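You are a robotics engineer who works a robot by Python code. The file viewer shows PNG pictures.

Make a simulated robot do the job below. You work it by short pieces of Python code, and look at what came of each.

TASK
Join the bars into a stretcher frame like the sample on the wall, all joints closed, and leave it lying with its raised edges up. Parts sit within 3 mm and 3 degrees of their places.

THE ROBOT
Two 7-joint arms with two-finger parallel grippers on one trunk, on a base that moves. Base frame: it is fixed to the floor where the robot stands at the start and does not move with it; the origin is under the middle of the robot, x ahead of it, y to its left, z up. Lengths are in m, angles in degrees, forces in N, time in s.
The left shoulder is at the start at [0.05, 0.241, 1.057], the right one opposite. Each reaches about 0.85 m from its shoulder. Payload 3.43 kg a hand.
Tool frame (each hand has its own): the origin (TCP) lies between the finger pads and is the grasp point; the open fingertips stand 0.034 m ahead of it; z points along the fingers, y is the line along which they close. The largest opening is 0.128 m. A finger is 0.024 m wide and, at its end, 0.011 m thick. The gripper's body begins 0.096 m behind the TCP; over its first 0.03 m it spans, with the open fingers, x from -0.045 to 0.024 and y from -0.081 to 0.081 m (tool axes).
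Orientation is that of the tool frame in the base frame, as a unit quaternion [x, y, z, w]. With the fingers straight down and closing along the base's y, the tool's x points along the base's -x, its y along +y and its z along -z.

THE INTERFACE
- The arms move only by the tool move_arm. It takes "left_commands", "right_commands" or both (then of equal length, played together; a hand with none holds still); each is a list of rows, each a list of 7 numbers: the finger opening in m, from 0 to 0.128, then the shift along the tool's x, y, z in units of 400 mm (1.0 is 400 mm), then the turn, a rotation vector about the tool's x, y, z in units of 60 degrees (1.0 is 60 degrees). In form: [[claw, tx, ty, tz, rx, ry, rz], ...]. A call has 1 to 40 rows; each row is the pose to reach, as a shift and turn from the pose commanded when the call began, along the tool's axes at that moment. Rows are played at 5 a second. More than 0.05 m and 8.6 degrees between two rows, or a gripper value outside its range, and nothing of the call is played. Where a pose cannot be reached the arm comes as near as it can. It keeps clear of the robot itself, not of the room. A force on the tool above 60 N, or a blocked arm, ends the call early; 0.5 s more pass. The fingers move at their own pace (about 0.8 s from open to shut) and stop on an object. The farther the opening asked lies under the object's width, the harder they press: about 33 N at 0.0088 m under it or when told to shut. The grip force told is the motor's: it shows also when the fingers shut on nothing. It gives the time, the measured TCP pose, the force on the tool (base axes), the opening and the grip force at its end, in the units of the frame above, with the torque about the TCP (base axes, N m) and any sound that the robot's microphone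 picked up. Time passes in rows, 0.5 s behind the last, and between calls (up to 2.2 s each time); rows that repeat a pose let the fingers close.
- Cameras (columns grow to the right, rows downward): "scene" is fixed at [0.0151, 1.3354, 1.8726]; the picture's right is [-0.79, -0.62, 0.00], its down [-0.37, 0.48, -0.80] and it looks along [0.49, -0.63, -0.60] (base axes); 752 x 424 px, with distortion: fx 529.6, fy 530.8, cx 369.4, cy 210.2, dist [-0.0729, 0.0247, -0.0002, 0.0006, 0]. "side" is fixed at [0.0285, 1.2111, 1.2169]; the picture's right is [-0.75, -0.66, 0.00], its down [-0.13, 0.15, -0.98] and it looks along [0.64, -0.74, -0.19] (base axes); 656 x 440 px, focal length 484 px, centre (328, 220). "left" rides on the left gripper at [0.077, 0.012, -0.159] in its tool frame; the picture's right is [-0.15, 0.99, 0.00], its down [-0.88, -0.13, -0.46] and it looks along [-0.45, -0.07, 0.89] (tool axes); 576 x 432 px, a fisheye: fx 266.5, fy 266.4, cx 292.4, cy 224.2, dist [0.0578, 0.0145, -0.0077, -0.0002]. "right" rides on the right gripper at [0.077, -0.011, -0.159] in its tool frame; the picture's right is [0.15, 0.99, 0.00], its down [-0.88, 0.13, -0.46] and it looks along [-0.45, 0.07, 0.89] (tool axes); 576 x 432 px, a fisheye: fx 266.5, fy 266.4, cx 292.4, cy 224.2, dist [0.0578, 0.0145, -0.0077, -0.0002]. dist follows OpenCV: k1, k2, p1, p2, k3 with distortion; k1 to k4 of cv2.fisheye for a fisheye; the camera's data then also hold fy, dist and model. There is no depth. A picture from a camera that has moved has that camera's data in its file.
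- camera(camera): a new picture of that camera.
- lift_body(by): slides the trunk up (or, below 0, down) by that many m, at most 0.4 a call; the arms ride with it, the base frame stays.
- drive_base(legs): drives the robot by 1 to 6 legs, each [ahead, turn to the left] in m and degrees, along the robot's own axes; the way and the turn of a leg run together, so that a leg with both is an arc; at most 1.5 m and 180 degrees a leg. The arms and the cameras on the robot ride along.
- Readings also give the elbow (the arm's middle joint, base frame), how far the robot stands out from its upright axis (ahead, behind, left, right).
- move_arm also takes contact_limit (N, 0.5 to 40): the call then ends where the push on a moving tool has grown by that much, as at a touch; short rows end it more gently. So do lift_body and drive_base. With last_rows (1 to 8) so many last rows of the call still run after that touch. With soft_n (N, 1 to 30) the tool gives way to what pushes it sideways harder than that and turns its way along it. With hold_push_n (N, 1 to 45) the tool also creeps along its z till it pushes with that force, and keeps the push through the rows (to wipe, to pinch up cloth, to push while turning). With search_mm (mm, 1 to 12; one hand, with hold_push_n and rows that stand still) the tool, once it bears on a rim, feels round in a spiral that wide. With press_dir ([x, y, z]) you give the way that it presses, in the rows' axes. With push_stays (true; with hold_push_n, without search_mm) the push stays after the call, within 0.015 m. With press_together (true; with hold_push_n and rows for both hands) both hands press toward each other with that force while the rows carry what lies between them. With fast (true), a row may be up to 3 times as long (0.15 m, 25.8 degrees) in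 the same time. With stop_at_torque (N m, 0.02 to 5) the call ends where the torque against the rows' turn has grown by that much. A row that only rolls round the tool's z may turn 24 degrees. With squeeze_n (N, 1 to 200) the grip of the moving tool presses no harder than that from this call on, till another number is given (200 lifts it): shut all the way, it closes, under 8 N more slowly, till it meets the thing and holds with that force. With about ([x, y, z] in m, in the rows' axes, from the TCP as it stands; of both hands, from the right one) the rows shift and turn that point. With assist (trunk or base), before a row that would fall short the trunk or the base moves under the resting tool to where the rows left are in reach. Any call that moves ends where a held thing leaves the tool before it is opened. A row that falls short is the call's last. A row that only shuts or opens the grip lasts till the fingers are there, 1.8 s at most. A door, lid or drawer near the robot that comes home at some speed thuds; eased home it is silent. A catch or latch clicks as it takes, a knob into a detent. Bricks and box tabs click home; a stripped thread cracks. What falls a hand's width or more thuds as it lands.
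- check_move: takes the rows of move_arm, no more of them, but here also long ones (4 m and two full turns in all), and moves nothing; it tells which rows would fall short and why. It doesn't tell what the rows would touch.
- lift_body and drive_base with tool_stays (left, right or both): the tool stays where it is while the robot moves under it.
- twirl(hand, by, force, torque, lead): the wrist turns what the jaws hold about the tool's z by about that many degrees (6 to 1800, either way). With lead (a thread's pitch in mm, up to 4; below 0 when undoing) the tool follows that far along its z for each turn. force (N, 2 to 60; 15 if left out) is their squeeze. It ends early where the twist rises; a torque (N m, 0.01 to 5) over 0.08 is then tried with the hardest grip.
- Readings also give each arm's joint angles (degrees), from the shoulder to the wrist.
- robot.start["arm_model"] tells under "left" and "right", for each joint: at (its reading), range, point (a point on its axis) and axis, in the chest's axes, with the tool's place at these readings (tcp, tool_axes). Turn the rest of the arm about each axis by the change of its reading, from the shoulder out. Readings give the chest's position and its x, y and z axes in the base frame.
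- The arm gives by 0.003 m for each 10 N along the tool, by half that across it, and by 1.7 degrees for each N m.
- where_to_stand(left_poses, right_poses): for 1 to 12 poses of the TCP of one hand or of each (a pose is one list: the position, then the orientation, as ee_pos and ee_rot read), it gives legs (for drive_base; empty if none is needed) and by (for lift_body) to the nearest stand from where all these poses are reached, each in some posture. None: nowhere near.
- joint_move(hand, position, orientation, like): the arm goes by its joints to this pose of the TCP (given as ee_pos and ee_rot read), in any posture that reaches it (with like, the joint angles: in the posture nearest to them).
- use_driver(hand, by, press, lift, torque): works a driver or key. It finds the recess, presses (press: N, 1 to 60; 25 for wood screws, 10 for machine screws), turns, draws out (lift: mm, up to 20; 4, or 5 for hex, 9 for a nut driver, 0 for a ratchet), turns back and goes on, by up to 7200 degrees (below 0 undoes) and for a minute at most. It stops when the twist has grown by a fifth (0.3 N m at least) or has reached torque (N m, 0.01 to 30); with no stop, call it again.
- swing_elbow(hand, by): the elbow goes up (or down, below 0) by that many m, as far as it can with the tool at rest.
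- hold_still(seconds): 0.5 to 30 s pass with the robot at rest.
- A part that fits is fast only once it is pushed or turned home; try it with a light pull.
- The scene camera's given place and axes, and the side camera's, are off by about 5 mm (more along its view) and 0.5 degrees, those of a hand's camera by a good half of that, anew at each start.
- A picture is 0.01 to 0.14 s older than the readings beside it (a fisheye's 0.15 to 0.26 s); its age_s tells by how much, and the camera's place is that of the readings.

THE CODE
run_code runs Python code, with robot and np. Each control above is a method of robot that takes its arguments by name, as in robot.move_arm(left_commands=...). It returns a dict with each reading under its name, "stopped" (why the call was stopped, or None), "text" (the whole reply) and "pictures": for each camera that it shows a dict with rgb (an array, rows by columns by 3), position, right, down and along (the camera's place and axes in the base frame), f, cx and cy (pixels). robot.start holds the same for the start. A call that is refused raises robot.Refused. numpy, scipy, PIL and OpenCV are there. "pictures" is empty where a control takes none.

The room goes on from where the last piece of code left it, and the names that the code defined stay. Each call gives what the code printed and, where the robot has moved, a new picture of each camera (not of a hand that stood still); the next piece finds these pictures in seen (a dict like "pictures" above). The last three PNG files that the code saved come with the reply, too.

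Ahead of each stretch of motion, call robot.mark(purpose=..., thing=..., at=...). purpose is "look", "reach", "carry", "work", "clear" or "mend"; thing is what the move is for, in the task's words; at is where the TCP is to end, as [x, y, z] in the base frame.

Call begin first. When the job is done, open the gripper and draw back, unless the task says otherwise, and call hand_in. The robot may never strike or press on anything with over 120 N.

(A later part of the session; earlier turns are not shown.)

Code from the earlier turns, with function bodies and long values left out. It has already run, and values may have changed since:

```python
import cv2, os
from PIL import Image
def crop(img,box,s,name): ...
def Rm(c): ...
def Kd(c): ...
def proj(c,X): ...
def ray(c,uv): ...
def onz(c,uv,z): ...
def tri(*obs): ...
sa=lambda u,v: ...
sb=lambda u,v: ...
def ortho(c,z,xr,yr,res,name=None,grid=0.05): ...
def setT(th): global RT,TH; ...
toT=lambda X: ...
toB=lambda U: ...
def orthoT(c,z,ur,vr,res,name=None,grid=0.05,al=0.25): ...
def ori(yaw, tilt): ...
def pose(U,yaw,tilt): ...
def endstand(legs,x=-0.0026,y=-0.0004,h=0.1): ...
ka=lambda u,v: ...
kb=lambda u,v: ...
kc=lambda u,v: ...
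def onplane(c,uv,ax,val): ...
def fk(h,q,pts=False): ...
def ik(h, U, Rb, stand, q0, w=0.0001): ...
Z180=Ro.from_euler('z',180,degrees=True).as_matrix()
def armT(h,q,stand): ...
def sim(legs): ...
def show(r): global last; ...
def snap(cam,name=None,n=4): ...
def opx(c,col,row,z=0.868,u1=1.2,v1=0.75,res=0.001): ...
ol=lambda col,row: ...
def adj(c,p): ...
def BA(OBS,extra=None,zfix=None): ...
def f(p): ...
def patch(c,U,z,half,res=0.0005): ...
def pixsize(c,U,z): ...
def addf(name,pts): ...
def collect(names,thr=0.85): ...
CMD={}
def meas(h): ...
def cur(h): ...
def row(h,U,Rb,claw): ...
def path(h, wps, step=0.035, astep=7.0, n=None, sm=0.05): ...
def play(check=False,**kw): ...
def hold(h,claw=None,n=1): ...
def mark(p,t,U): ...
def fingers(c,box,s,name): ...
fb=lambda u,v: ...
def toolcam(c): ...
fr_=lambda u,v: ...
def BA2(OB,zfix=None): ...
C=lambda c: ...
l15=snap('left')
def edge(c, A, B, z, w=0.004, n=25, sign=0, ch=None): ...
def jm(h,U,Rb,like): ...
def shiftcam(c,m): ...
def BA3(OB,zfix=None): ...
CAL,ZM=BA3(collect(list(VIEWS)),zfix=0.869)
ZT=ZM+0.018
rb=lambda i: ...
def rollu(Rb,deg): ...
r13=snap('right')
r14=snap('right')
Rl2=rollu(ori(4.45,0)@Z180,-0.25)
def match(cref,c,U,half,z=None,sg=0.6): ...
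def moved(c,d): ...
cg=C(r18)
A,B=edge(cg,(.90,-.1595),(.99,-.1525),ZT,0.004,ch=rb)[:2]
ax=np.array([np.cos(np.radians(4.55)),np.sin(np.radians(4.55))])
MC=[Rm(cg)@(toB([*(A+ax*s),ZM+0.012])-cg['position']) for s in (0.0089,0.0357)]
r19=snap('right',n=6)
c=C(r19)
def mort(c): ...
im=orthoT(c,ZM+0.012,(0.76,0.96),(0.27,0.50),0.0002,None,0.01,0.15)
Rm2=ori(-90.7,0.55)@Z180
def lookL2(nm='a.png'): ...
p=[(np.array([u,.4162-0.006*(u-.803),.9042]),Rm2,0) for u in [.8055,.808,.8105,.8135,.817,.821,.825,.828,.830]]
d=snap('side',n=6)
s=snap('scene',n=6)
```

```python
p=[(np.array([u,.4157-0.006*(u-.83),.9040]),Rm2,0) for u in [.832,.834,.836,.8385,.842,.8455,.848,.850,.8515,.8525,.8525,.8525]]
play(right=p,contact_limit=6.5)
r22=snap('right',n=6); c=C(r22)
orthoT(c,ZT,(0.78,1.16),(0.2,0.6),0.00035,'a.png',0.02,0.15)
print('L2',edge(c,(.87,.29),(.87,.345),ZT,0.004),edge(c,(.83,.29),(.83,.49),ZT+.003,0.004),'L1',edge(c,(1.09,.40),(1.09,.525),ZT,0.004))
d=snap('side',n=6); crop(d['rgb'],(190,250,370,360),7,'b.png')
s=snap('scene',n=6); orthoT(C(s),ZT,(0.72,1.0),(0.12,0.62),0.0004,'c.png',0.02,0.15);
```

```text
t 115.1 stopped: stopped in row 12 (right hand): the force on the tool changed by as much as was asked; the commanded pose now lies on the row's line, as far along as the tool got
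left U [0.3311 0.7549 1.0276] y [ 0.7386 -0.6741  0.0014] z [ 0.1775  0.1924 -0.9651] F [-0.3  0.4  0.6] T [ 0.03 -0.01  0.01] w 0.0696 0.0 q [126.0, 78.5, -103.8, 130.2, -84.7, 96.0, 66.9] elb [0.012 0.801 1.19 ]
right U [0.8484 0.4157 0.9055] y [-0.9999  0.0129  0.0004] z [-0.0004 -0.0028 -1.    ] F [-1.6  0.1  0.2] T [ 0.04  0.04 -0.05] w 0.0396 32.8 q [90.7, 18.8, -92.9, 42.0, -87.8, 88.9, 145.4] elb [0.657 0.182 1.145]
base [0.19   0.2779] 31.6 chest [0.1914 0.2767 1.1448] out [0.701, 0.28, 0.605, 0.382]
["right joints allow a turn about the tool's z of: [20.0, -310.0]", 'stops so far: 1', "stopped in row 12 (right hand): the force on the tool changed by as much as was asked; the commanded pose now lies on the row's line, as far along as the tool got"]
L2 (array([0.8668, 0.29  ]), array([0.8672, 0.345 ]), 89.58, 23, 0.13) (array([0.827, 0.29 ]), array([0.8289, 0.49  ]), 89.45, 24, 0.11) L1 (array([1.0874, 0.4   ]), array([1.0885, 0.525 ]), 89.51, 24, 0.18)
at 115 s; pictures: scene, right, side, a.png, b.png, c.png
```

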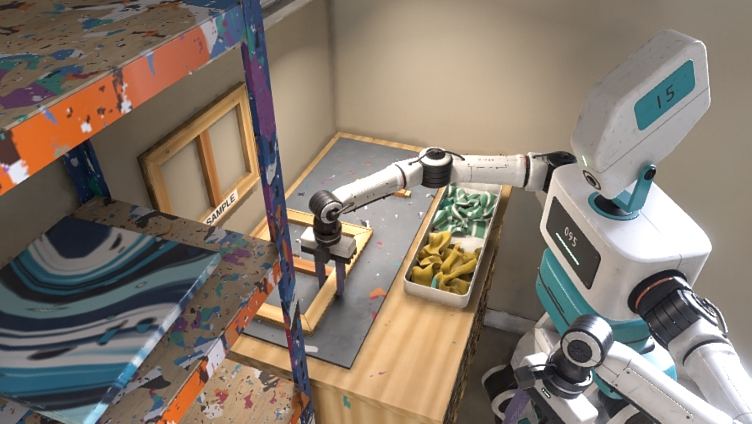

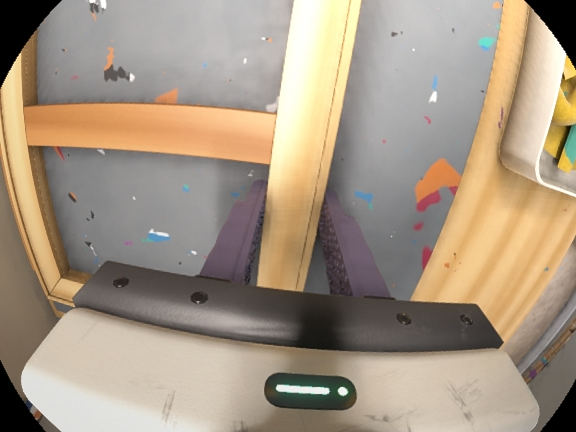

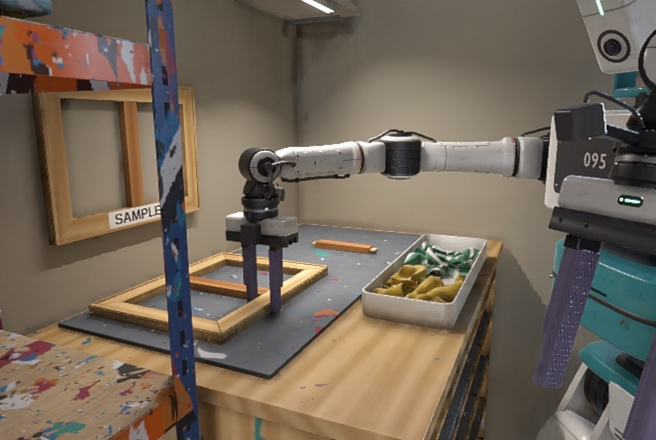

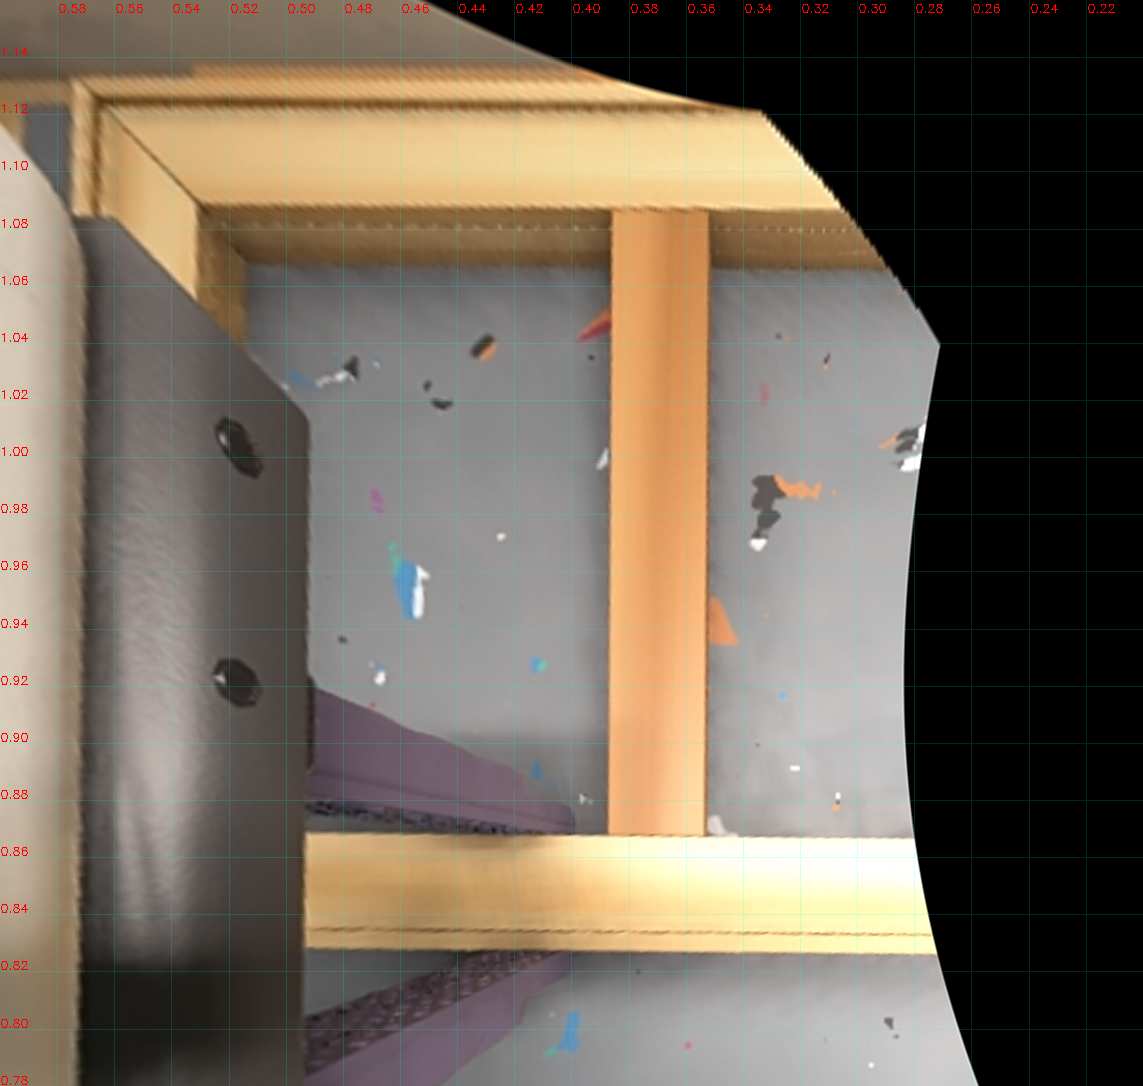

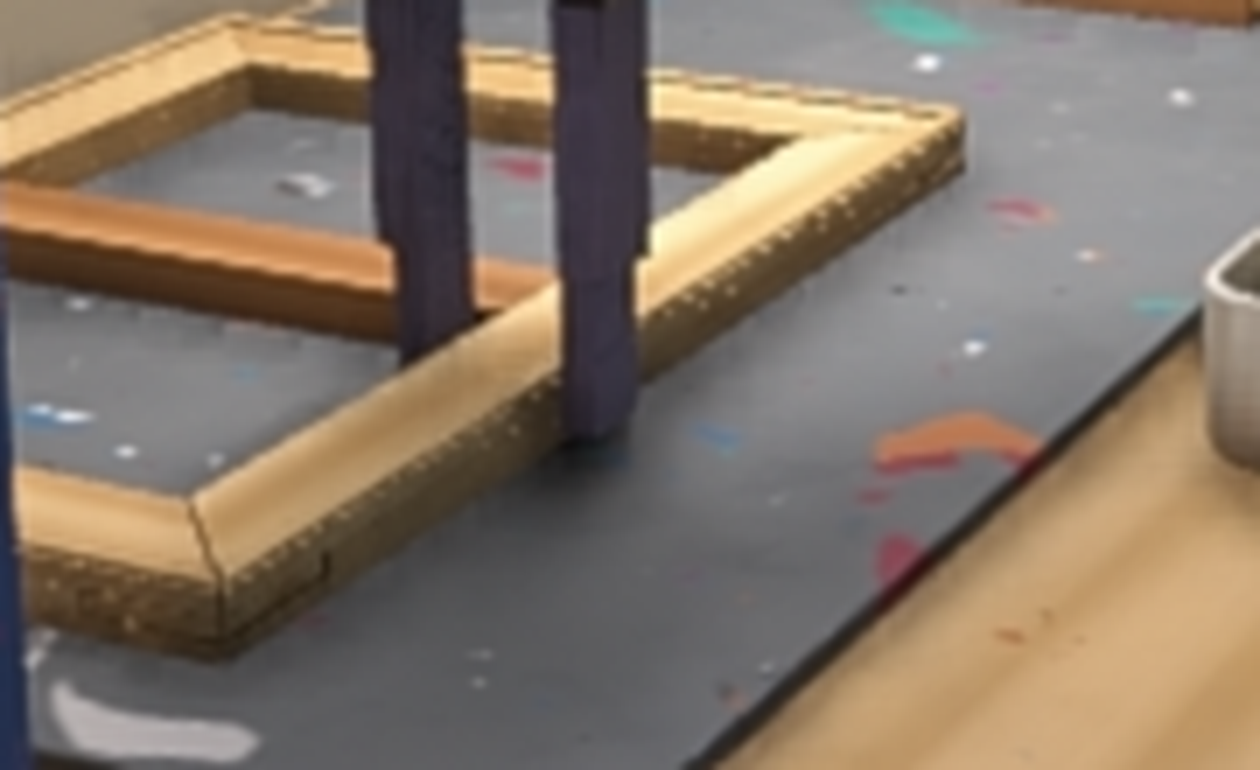

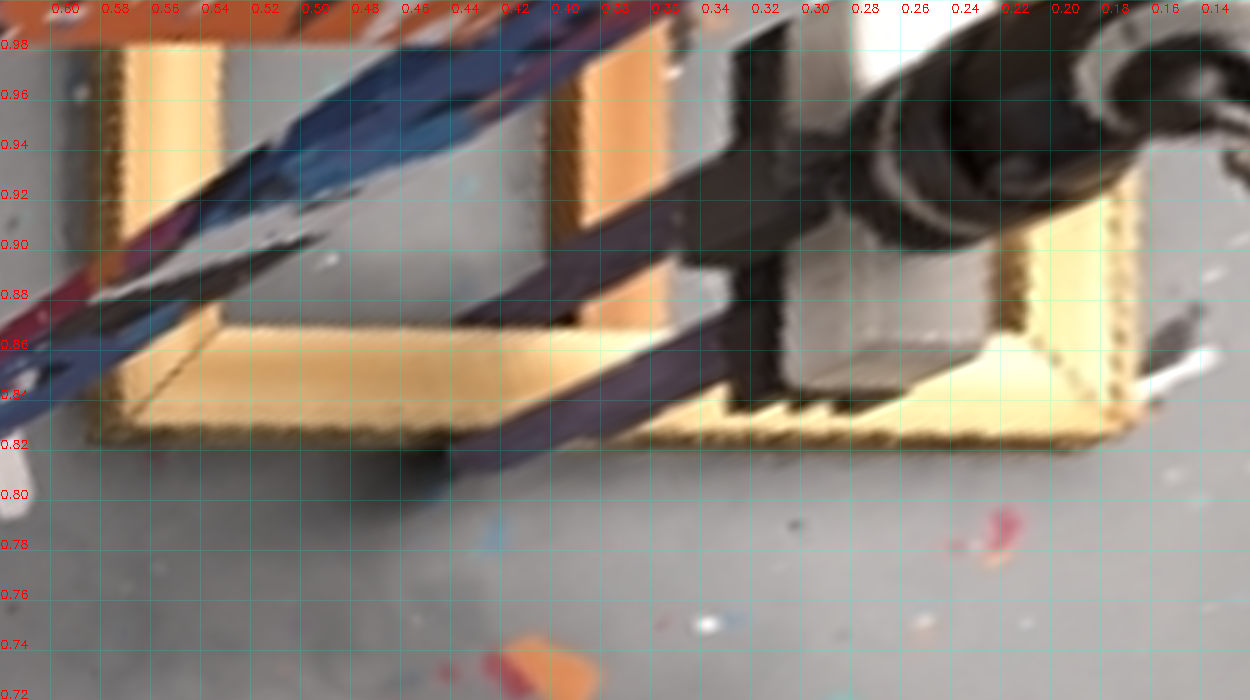

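```python
U0=np.array([.8498,.4156,.9040]); CMD['right']=(U0,Rm2)
mark('clear','stretcher frame',[.85,.37,1.0])
play(right=[(U0,Rm2,0.064)]*2)
Ro_=ori(0,30)@Z180
p=path('right',[(U0+[-.002,0,.05],Rm2,0.07),([.85,.37,1.0],Ro_,0.128)],step=0.03,astep=7.8,sm=0.03)
play(True,right=p); play(right=p)
r23=snap('right',n=8); c=C(r23)
orthoT(c,ZT,(0.8,1.15),(0.14,0.6),0.00033,'a.png',0.02,0.12)
E={'L1':edge(c,(1.087,.215),(1.089,.525),ZT,0.004),'L2':edge(c,(.867,.215),(.869,.525),ZT,0.004),'S1':edge(c,(.875,.532),(1.08,.53),ZT,0.004),'S2':edge(c,(.875,.209),(1.08,.209),ZT,0.004),'Bl':edge(c,(.875,.387),(1.06,.386),ZT,0.004,ch=rb),'Br':edge(c,(.875,.353),(1.06,.352),ZT,0.004,ch=rb)}
for k,v in E.items(): print(k,v)
```

```text
t 116.0 stopped: None
left U [0.3312 0.7549 1.0276] y [ 0.7386 -0.6741  0.0014] z [ 0.1775  0.1924 -0.9651] F [ 0.1 -0.2 -0.3] T [ 0.02 -0.01 -0.01] w 0.0696 0.0 q [125.9, 78.5, -103.8, 130.2, -84.7, 96.0, 66.9] elb [0.012 0.801 1.19 ]
right U [0.8486 0.4157 0.9057] y [-0.9999  0.0129  0.0064] z [-0.0065 -0.0047 -1.    ] F [-0.9  0.5  0.5] T [-0.01  0.01  0.02] w 0.0635 0.1 q [90.6, 18.5, -92.8, 41.1, -87.5, 89.2, 144.9] elb [0.656 0.186 1.148]
base [0.1898 0.2778] 31.6 chest [0.1914 0.2767 1.1448] out [0.702, 0.28, 0.605, 0.38]
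["right joints allow a turn about the tool's z of: [20.0, -310.0]", 'stops so far: 1']
16 every row is in reach
t 119.5 stopped: None
left U [0.331  0.7548 1.0277] y [ 0.7386 -0.6741  0.0014] z [ 0.1775  0.1924 -0.9651] F [-0.  -0.1  0. ] T [ 0.01  0.01 -0.05] w 0.0696 0.0 q [125.9, 78.5, -103.8, 130.2, -84.7, 96.0, 66.9] elb [0.012 0.801 1.19 ]
right U [0.85   0.3709 1.0015] y [ 0.0028 -1.     -0.002 ] z [ 0.4932  0.0031 -0.8699] F [ 0.3  0.  -0.3] T [-0.01 -0.01  0.01] w 0.1266 0.1 q [104.9, 38.0, -100.6, 88.1, -107.5, 84.3, 82.0] elb [0.663 0.077 1.208]
base [0.1898 0.2778] 31.6 chest [0.1913 0.2766 1.1448] out [0.672, 0.28, 0.605, 0.484]
["right joints allow a turn about the tool's z of: [90.0, -250.0]", 'stops so far: 1']
L1 (array([1.0894, 0.215 ]), array([1.0897, 0.525 ]), 89.95, 24, 1.53)
L2 (array([0.8709, 0.215 ]), array([0.8686, 0.525 ]), 90.44, 19, 0.67)
S1 (array([0.875 , 0.5326]), array([1.0801, 0.5355]), 0.8, 16, 0.15)
S2 (array([0.875 , 0.2061]), array([1.08  , 0.2116]), 1.55, 22, 0.15)
Bl (array([0.875 , 0.3876]), array([1.06  , 0.3898]), 0.69, 19, 0.21)
Br (array([0.875 , 0.3527]), array([1.06  , 0.3558]), 0.97, 23, 0.3)
at 120 s; pictures: scene, right, side, a.png
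```

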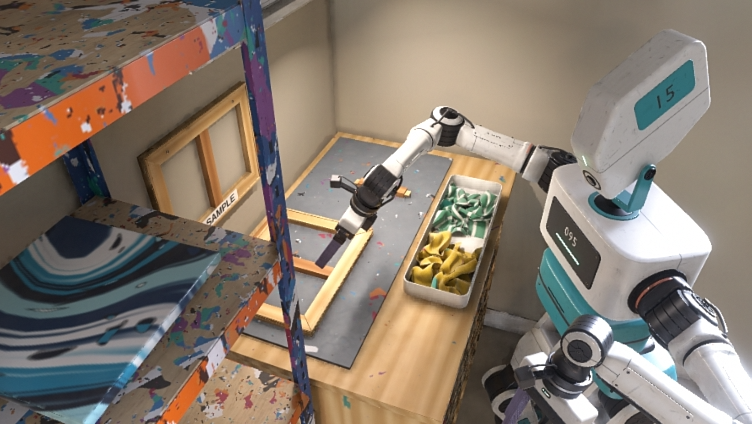

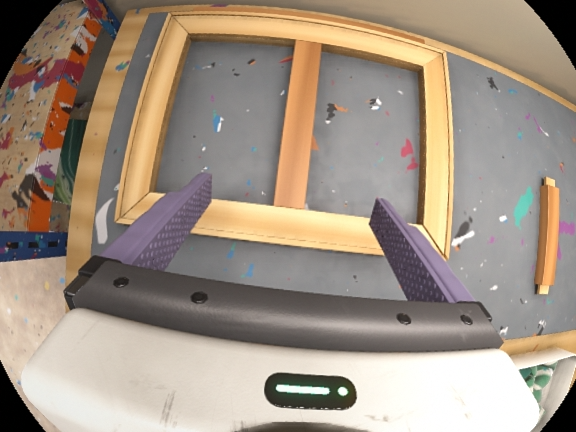

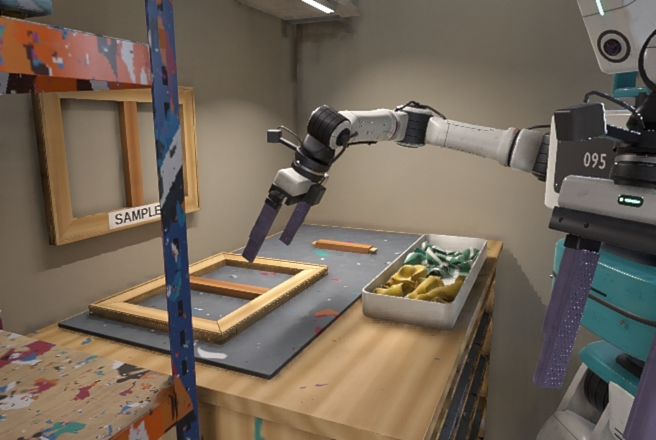

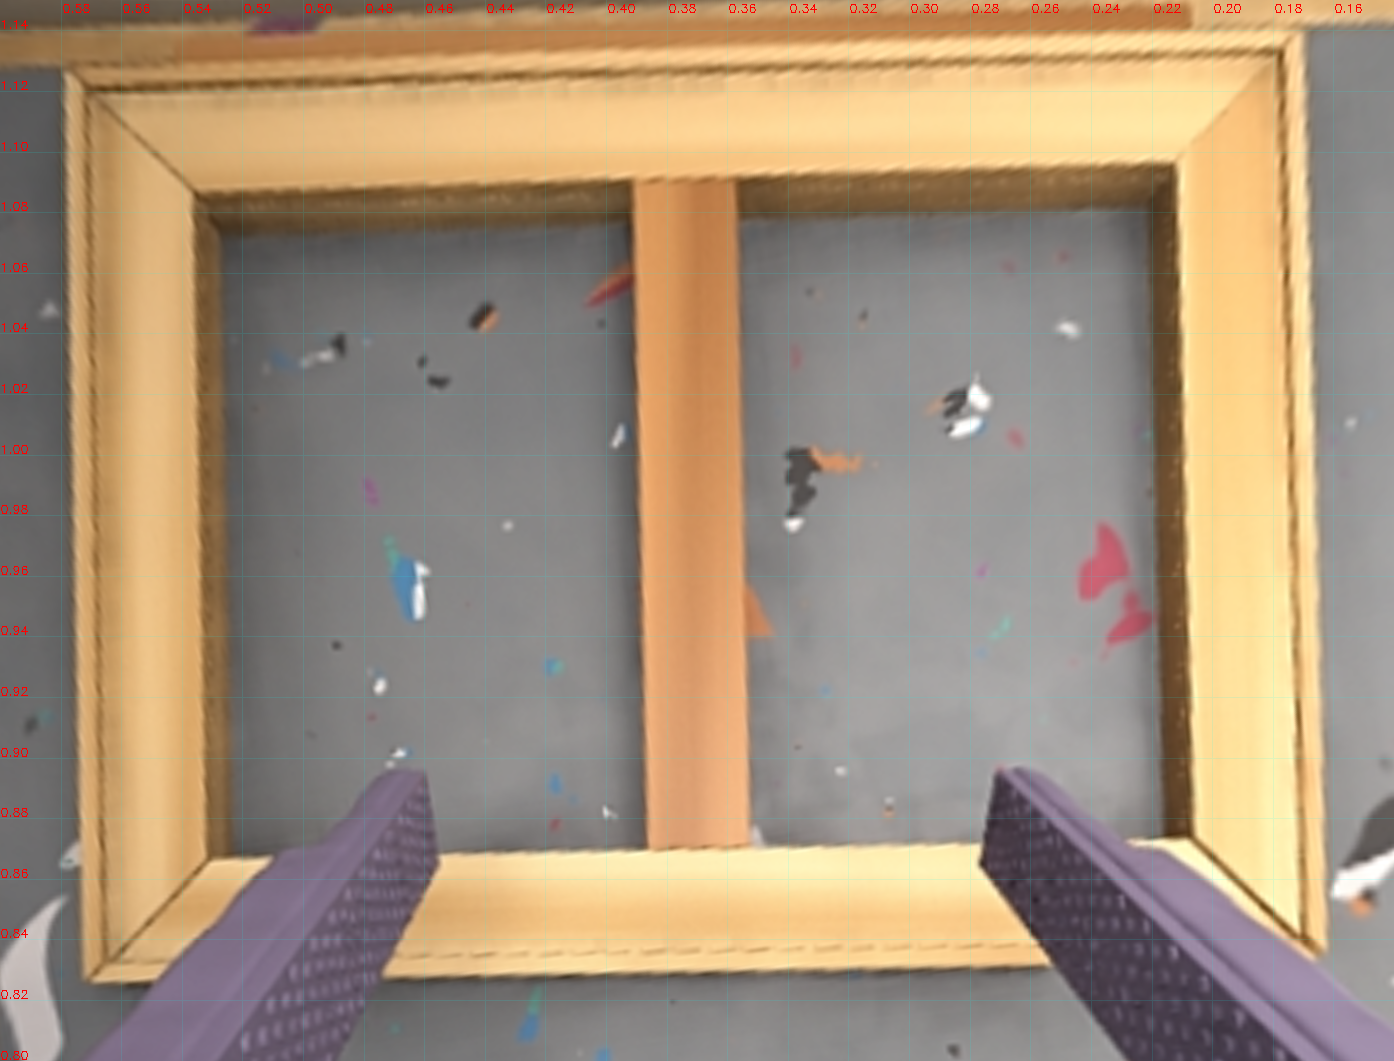

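```python
def survey(nm='a.png'):
    v=snap('right',n=8); c=C(v)
    orthoT(c,ZT,(0.8,1.15),(0.14,0.6),0.00033,nm,0.02,0.12)
    E={'L1l':edge(c,(1.089,.395),(1.089,.525),ZT,0.006),'L1r':edge(c,(1.089,.215),(1.089,.345),ZT,0.006),'L2':edge(c,(.868,.28),(.869,.45),ZT,0.005),'S1':edge(c,(.875,.532),(1.08,.531),ZT,0.005),'S2':edge(c,(.875,.208),(1.08,.208),ZT,0.005),'Bl':edge(c,(.875,.387),(1.06,.386),ZT,0.005,ch=rb),'Br':edge(c,(.875,.353),(1.06,.352),ZT,0.005,ch=rb)}
    for k,e in E.items(): print(k,e)
    return v,c,E
r24,c,E=survey()
crop(r24['rgb'],(100,0,470,280),4,'b.png')
```

```text
L1l (array([1.091, 0.395]), array([1.0869, 0.525 ]), 91.79, 24, 0.19)
L1r (array([1.095, 0.215]), array([1.0929, 0.345 ]), 90.91, 22, 0.19)
L2 (array([0.8716, 0.28  ]), array([0.8684, 0.45  ]), 91.1, 23, 0.21)
S1 (array([0.875 , 0.5325]), array([1.08 , 0.536]), 0.96, 23, 0.19)
S2 (array([0.875 , 0.2061]), array([1.08  , 0.2116]), 1.54, 23, 0.16)
Bl (array([0.875, 0.387]), array([1.06  , 0.3905]), 1.08, 24, 0.18)
Br (array([0.875 , 0.3525]), array([1.06  , 0.3564]), 1.19, 23, 0.23)
at 120 s; pictures: a.png, b.png
```

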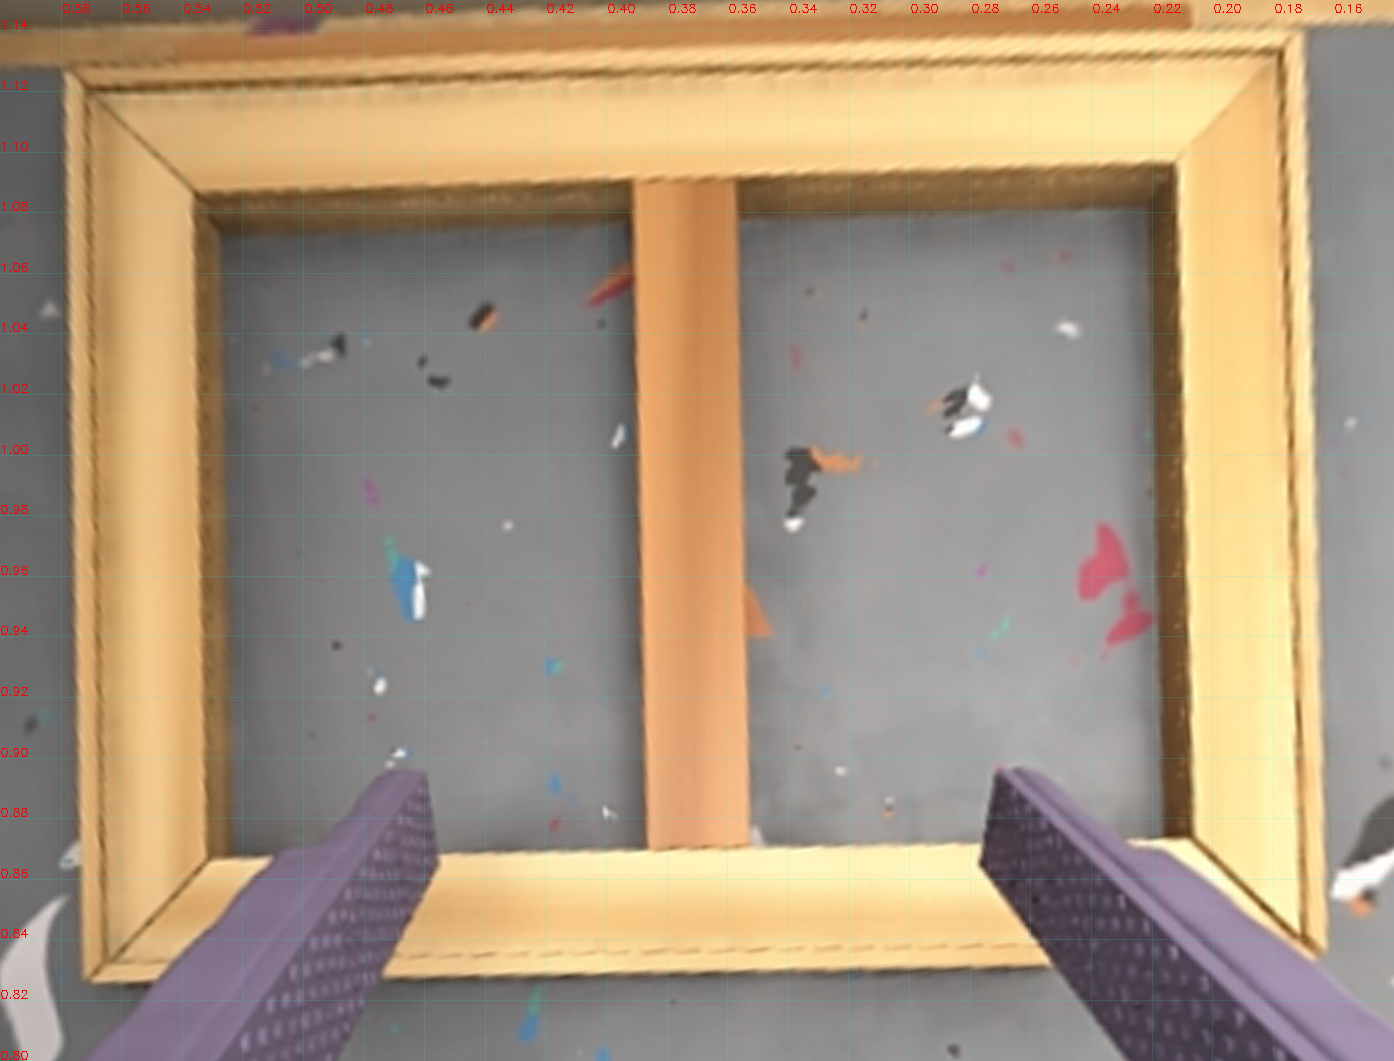

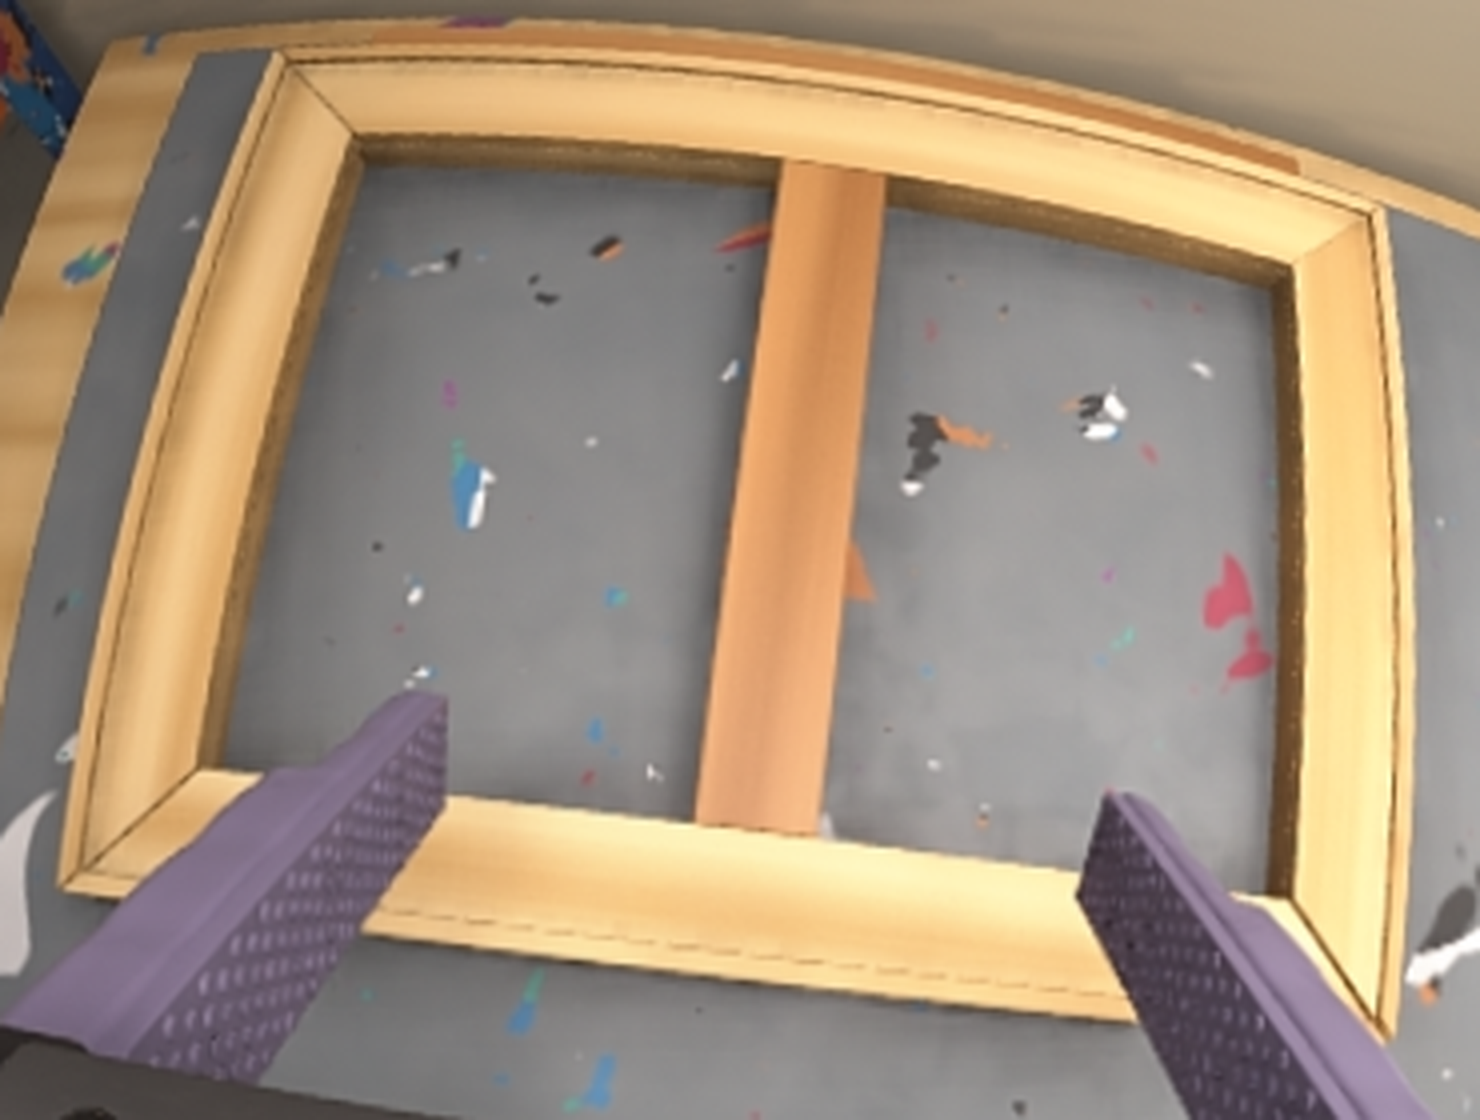

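```python
show(robot.hold_still(seconds=0.5))
r24,c,E=survey()
def gap(c,K,d):
    d=np.array(d)/np.sqrt(2); n=np.array([-d[1],d[0]]); o=np.arange(-.006,.006,.0001); im=c['rgb'].astype(np.float32)[...,1]; out=[]
    for s in np.linspace(.010,.034,16):
        Q=np.array(K)+d*s+o[:,None]*n; uv=proj(c,toB(np.c_[Q,np.full(len(o),ZT)])).astype(np.float32)
        pr=cv2.remap(im,uv[:,0][None],uv[:,1][None],cv2.INTER_LINEAR)[0]; i=30+pr[30:-30].argmin()
        w=pr[i-22:i+23]; bg=np.linspace(w[:4].mean(),w[-4:].mean(),45); out.append((1-w/bg).sum()*0.1)
    return round(float(np.median(out)),2)
def gaps(c): print('far-left',gap(c,(1.089,.531),(1,1)),'far-right',gap(c,(1.088,.209),(1,-1)),'near-left',gap(c,(.869,.532),(-1,1)),'near-right',gap(c,(.867,.209),(-1,-1)))
gaps(c); print('ref 1.6mm',gap(C(r13),(1.089,.209),(1,-1)),'ref closed',gap(C(r14),(1.0868,.209),(1,-1)),'ref 2.5',gap(C(l15),(1.082,.531),(1,1)))
```

```text
t 120.0 stopped: None
left U [0.3311 0.7549 1.0276] y [ 0.7386 -0.6741  0.0014] z [ 0.1775  0.1924 -0.9651] F [-0.2 -0.9 -1. ] T [-0.06  0.01  0.03] w 0.0696 0.1 q [125.9, 78.5, -103.8, 130.3, -84.7, 96.0, 66.9] elb [0.012 0.801 1.19 ]
right U [0.8499 0.371  1.0015] y [-0.0031 -1.     -0.0039] z [ 0.4913  0.0018 -0.871 ] F [1.2 0.1 0.8] T [0.02 0.02 0.02] w 0.1266 0.1 q [104.9, 38.0, -100.6, 88.0, -107.4, 84.4, 82.1] elb [0.663 0.077 1.208]
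base [0.1898 0.2778] 31.6 chest [0.1914 0.2767 1.1448] out [0.672, 0.28, 0.605, 0.484]
['stops so far: 1']
L1l (array([1.0895, 0.395 ]), array([1.0905, 0.525 ]), 89.57, 23, 0.19)
L1r (array([1.0884, 0.215 ]), array([1.0889, 0.345 ]), 89.74, 23, 0.17)
L2 (array([0.8681, 0.28  ]), array([0.8699, 0.45  ]), 89.42, 22, 0.15)
S1 (array([0.875 , 0.5332]), array([1.08  , 0.5309]), -0.64, 23, 0.16)
S2 (array([0.875, 0.209]), array([1.08  , 0.2084]), -0.16, 24, 0.21)
Bl (array([0.875 , 0.3878]), array([1.06 , 0.386]), -0.53, 20, 0.1)
Br (array([0.875 , 0.3538]), array([1.06 , 0.352]), -0.57, 22, 0.19)
far-left 0.37 far-right 0.16 near-left 0.58 near-right 0.28
ref 1.6mm 1.07 ref closed 0.17 ref 2.5 1.72
at 120 s; pictures: scene, side, a.png
```

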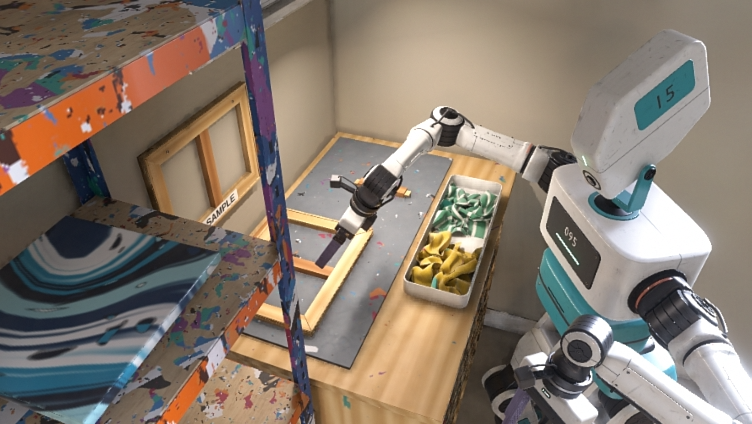

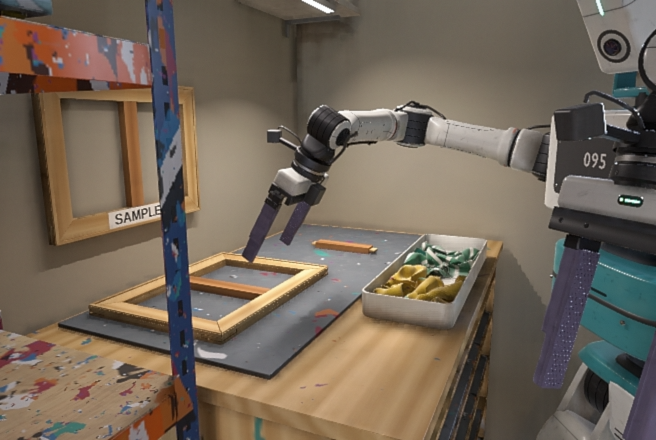

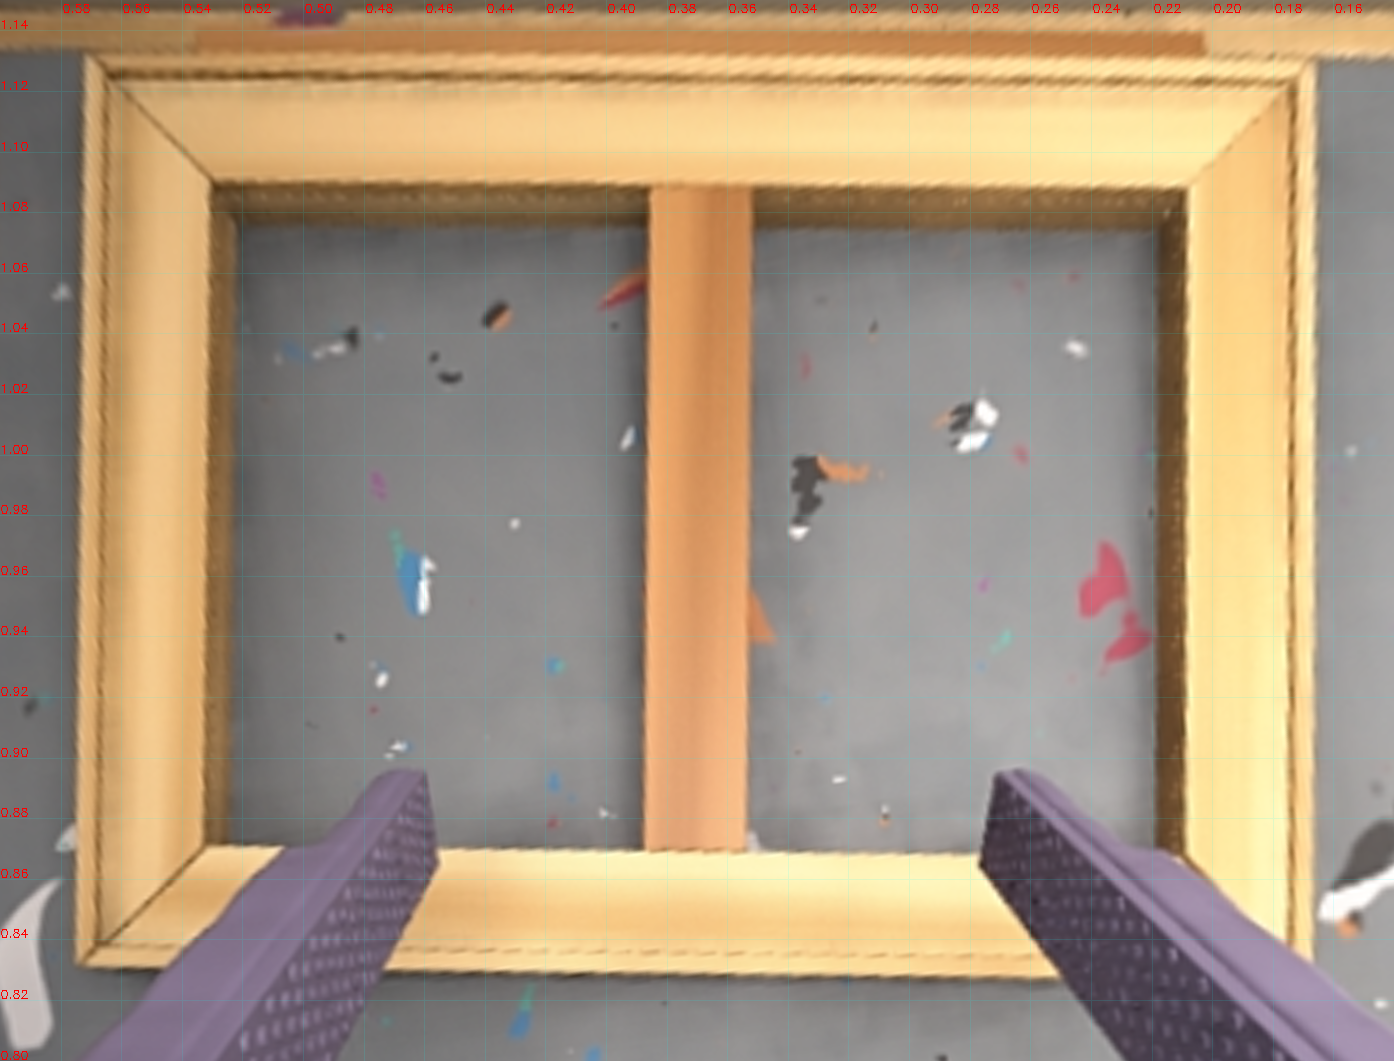

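```python
Rn=ori(-0.7,47)@Z180
mark('work','first short bar',[.948,.508,.906])
p=path('right',[([.935,.508,.95],Rn,0.128),([.948,.516,.906],Rn,0.128)],step=0.028)
r=play(True,right=p)
if 'every row' in r['text']:
    play(right=p+[p[-1]])
    r25=snap('right',n=6); c=C(r25)
    orthoT(c,ZT,(0.84,1.15),(0.14,0.62),0.00035,'a.png',0.02,0.12)
    orthoT(c,ZM+.021,(0.90,1.02),(0.50,0.62),0.00012,'b.png',0.01,0.12)
    print(edge(c,(.99,.572),(1.10,.571),ZM+.021,0.004,ch=rb),edge(c,(.92,.533),(1.08,.531),ZT,0.004)); gaps(c)
```

```text
10 every row is in reach
t 122.4 stopped: None
left U [0.3312 0.7549 1.0276] y [ 0.7386 -0.6741  0.0014] z [ 0.1775  0.1924 -0.9651] F [-0.2  0.3 -0.1] T [-0.04 -0.04  0.04] w 0.0696 0.1 q [126.0, 78.4, -103.7, 130.2, -84.6, 96.1, 66.9] elb [0.008 0.8   1.188]
right U [0.9468 0.5152 0.906 ] y [-0.0141 -0.9999 -0.0073] z [ 0.7261 -0.0052 -0.6875] F [-0.  -0.1  0.1] T [ 0.02 -0.05 -0.02] w 0.1266 0.0 q [87.6, 2.0, -107.5, 33.6, -123.3, 62.1, 79.9] elb [0.62  0.27  1.127]
base [0.1898 0.2778] 31.6 chest [0.1927 0.2766 1.1436] out [0.836, 0.28, 0.605, 0.303]
["right joints allow a turn about the tool's z of: [100.0, -250.0]", 'stops so far: 1']
(array([0.99  , 0.5699]), array([1.1   , 0.5691]), -0.42, 25, 0.11) (array([0.92 , 0.531]), array([1.08  , 0.5297]), -0.47, 25, 0.1)
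code56:9: RuntimeWarning: invalid value encountered in divide
  w=pr[i-22:i+23]; bg=np.linspace(w[:4].mean(),w[-4:].mean(),45); out.append((1-w/bg).sum()*0.1)
far-left 0.37 far-right 0.1 near-left -0.0 near-right nan
at 122 s; pictures: scene, right, side, a.png, b.png
```

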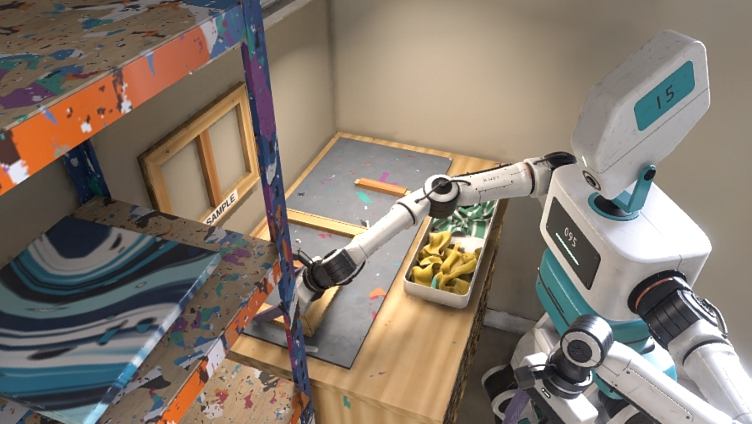

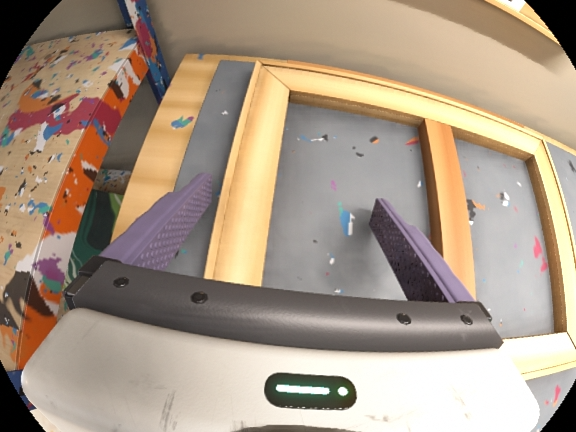

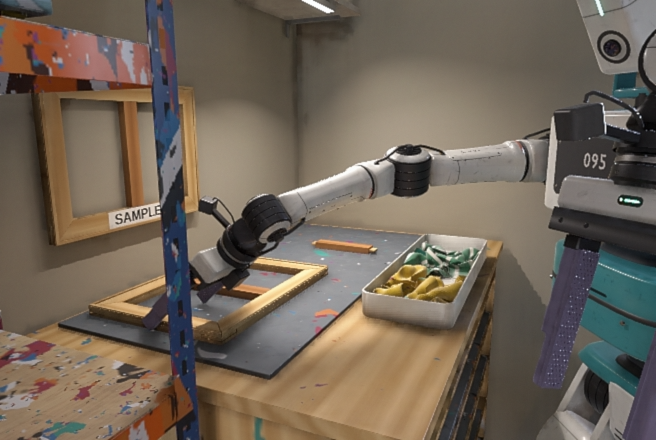

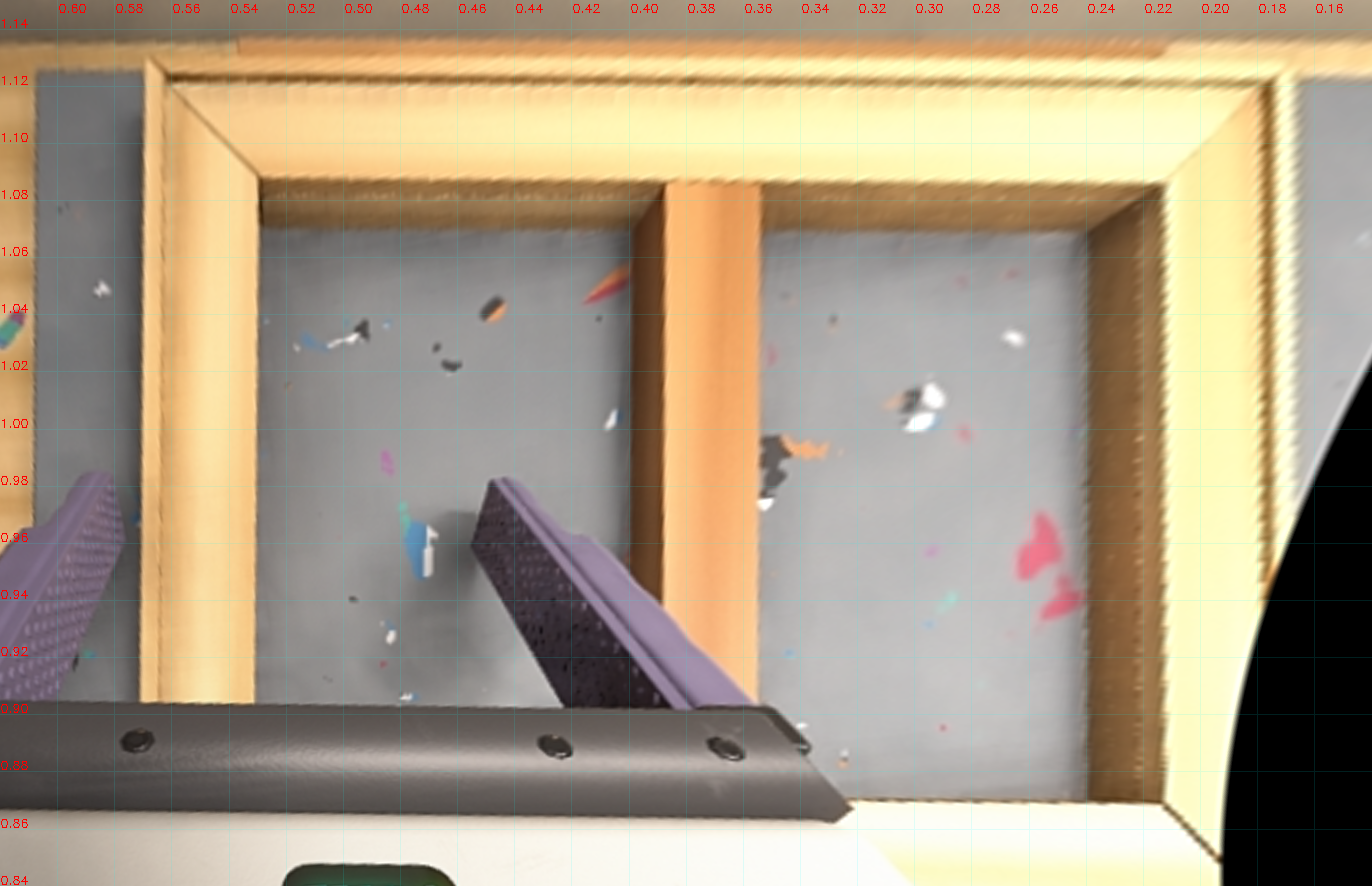

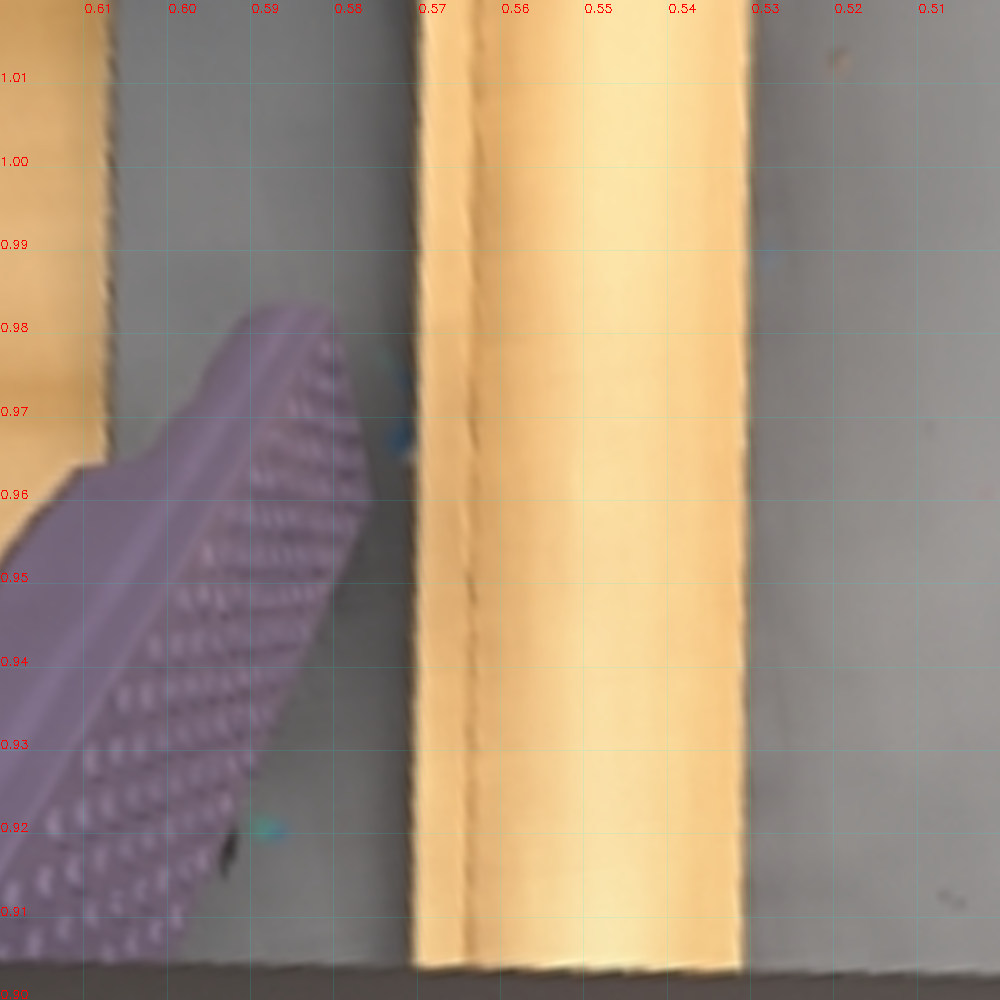

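```python
def state(v):
    c=C(v); s1=edge(c,(.91,.531),(1.08,.5297),ZT,0.004); b=edge(c,(.96,.388),(1.08,.387),ZT,0.004); b2=edge(c,(.91,.355),(1.08,.354),ZT,0.004,ch=rb); s2=edge(c,(.875,.2135),(1.08,.2125),ZT,0.005); l2=edge(c,(.8695,.22),(.87,.315),ZT,0.004); l1=edge(c,(1.0865,.22),(1.087,.345),ZT,0.004)
    so=edge(c,(.99,.570),(1.10,.569),ZM+.021,0.004,ch=rb)
    print('S1-B near/far',((s1[0][1]-b2[0][1])*1e3).round(1),((s1[1][1]-b2[1][1])*1e3).round(1),'B-S2',((b2[0][1]-s2[0][1])*1e3).round(1),((b2[1][1]-s2[1][1])*1e3).round(1),'L1-L2',((l1[0][0]-l2[0][0])*1e3).round(1),'S1',s1[:3],'mat',match(C(r25),c,[.965,.47,ZM],0.012),'gap FL',gap(c,(1.088,.53),(1,1)))
state(r25)
d0=snap('side',n=8)
p=[(np.array([.948,v,.906]),Rn,0.128) for v in [.513,.510,.508,.5067,.5058,.5058]]
play(right=p,contact_limit=4)
r26=snap('right',n=6); state(r26)
orthoT(C(r26),ZM+.021,(0.90,1.14),(0.48,0.62),0.0002,'b.png',0.01,0.12)
d=snap('side',n=8); crop(np.hstack([d0['rgb'][300:350,190:260],d['rgb'][300:350,190:260]]),(0,0,140,50),10,'c.png')
```

```text
S1-B near/far 176.3 175.6 B-S2 142.9 141.2 L1-L2 216.8 S1 (array([0.91  , 0.5312]), array([1.08  , 0.5298]), -0.47) mat (array([0., 0.]), 1.0) gap FL 0.36
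t 123.8 stopped: None
left U [0.3311 0.7549 1.0276] y [ 0.7386 -0.6741  0.0014] z [ 0.1775  0.1924 -0.9651] F [-0.2 -0.4  0.4] T [-0.01  0.01 -0.01] w 0.0696 0.0 q [126.0, 78.4, -103.7, 130.2, -84.6, 96.1, 66.9] elb [0.008 0.8   1.188]
right U [0.9466 0.508  0.9074] y [-0.0131 -0.9999 -0.0087] z [ 0.7281 -0.0036 -0.6854] F [0.6 0.6 0.2] T [-0.02  0.01  0.01] w 0.1267 0.6 q [88.4, 4.9, -108.0, 38.6, -124.1, 62.8, 81.9] elb [0.629 0.249 1.128]
base [0.1898 0.2778] 31.6 chest [0.1926 0.2768 1.1436] out [0.832, 0.28, 0.605, 0.319]
["right joints allow a turn about the tool's z of: [90.0, -250.0]", 'stops so far: 1']
S1-B near/far 178.3 177.9 B-S2 136.8 134.7 L1-L2 220.5 S1 (array([0.91  , 0.5302]), array([1.08 , 0.529]), -0.39) mat (array([-0.0015, -0.001 ]), 0.93) gap FL 0.13
at 124 s; pictures: scene, right, side, b.png, c.png
```

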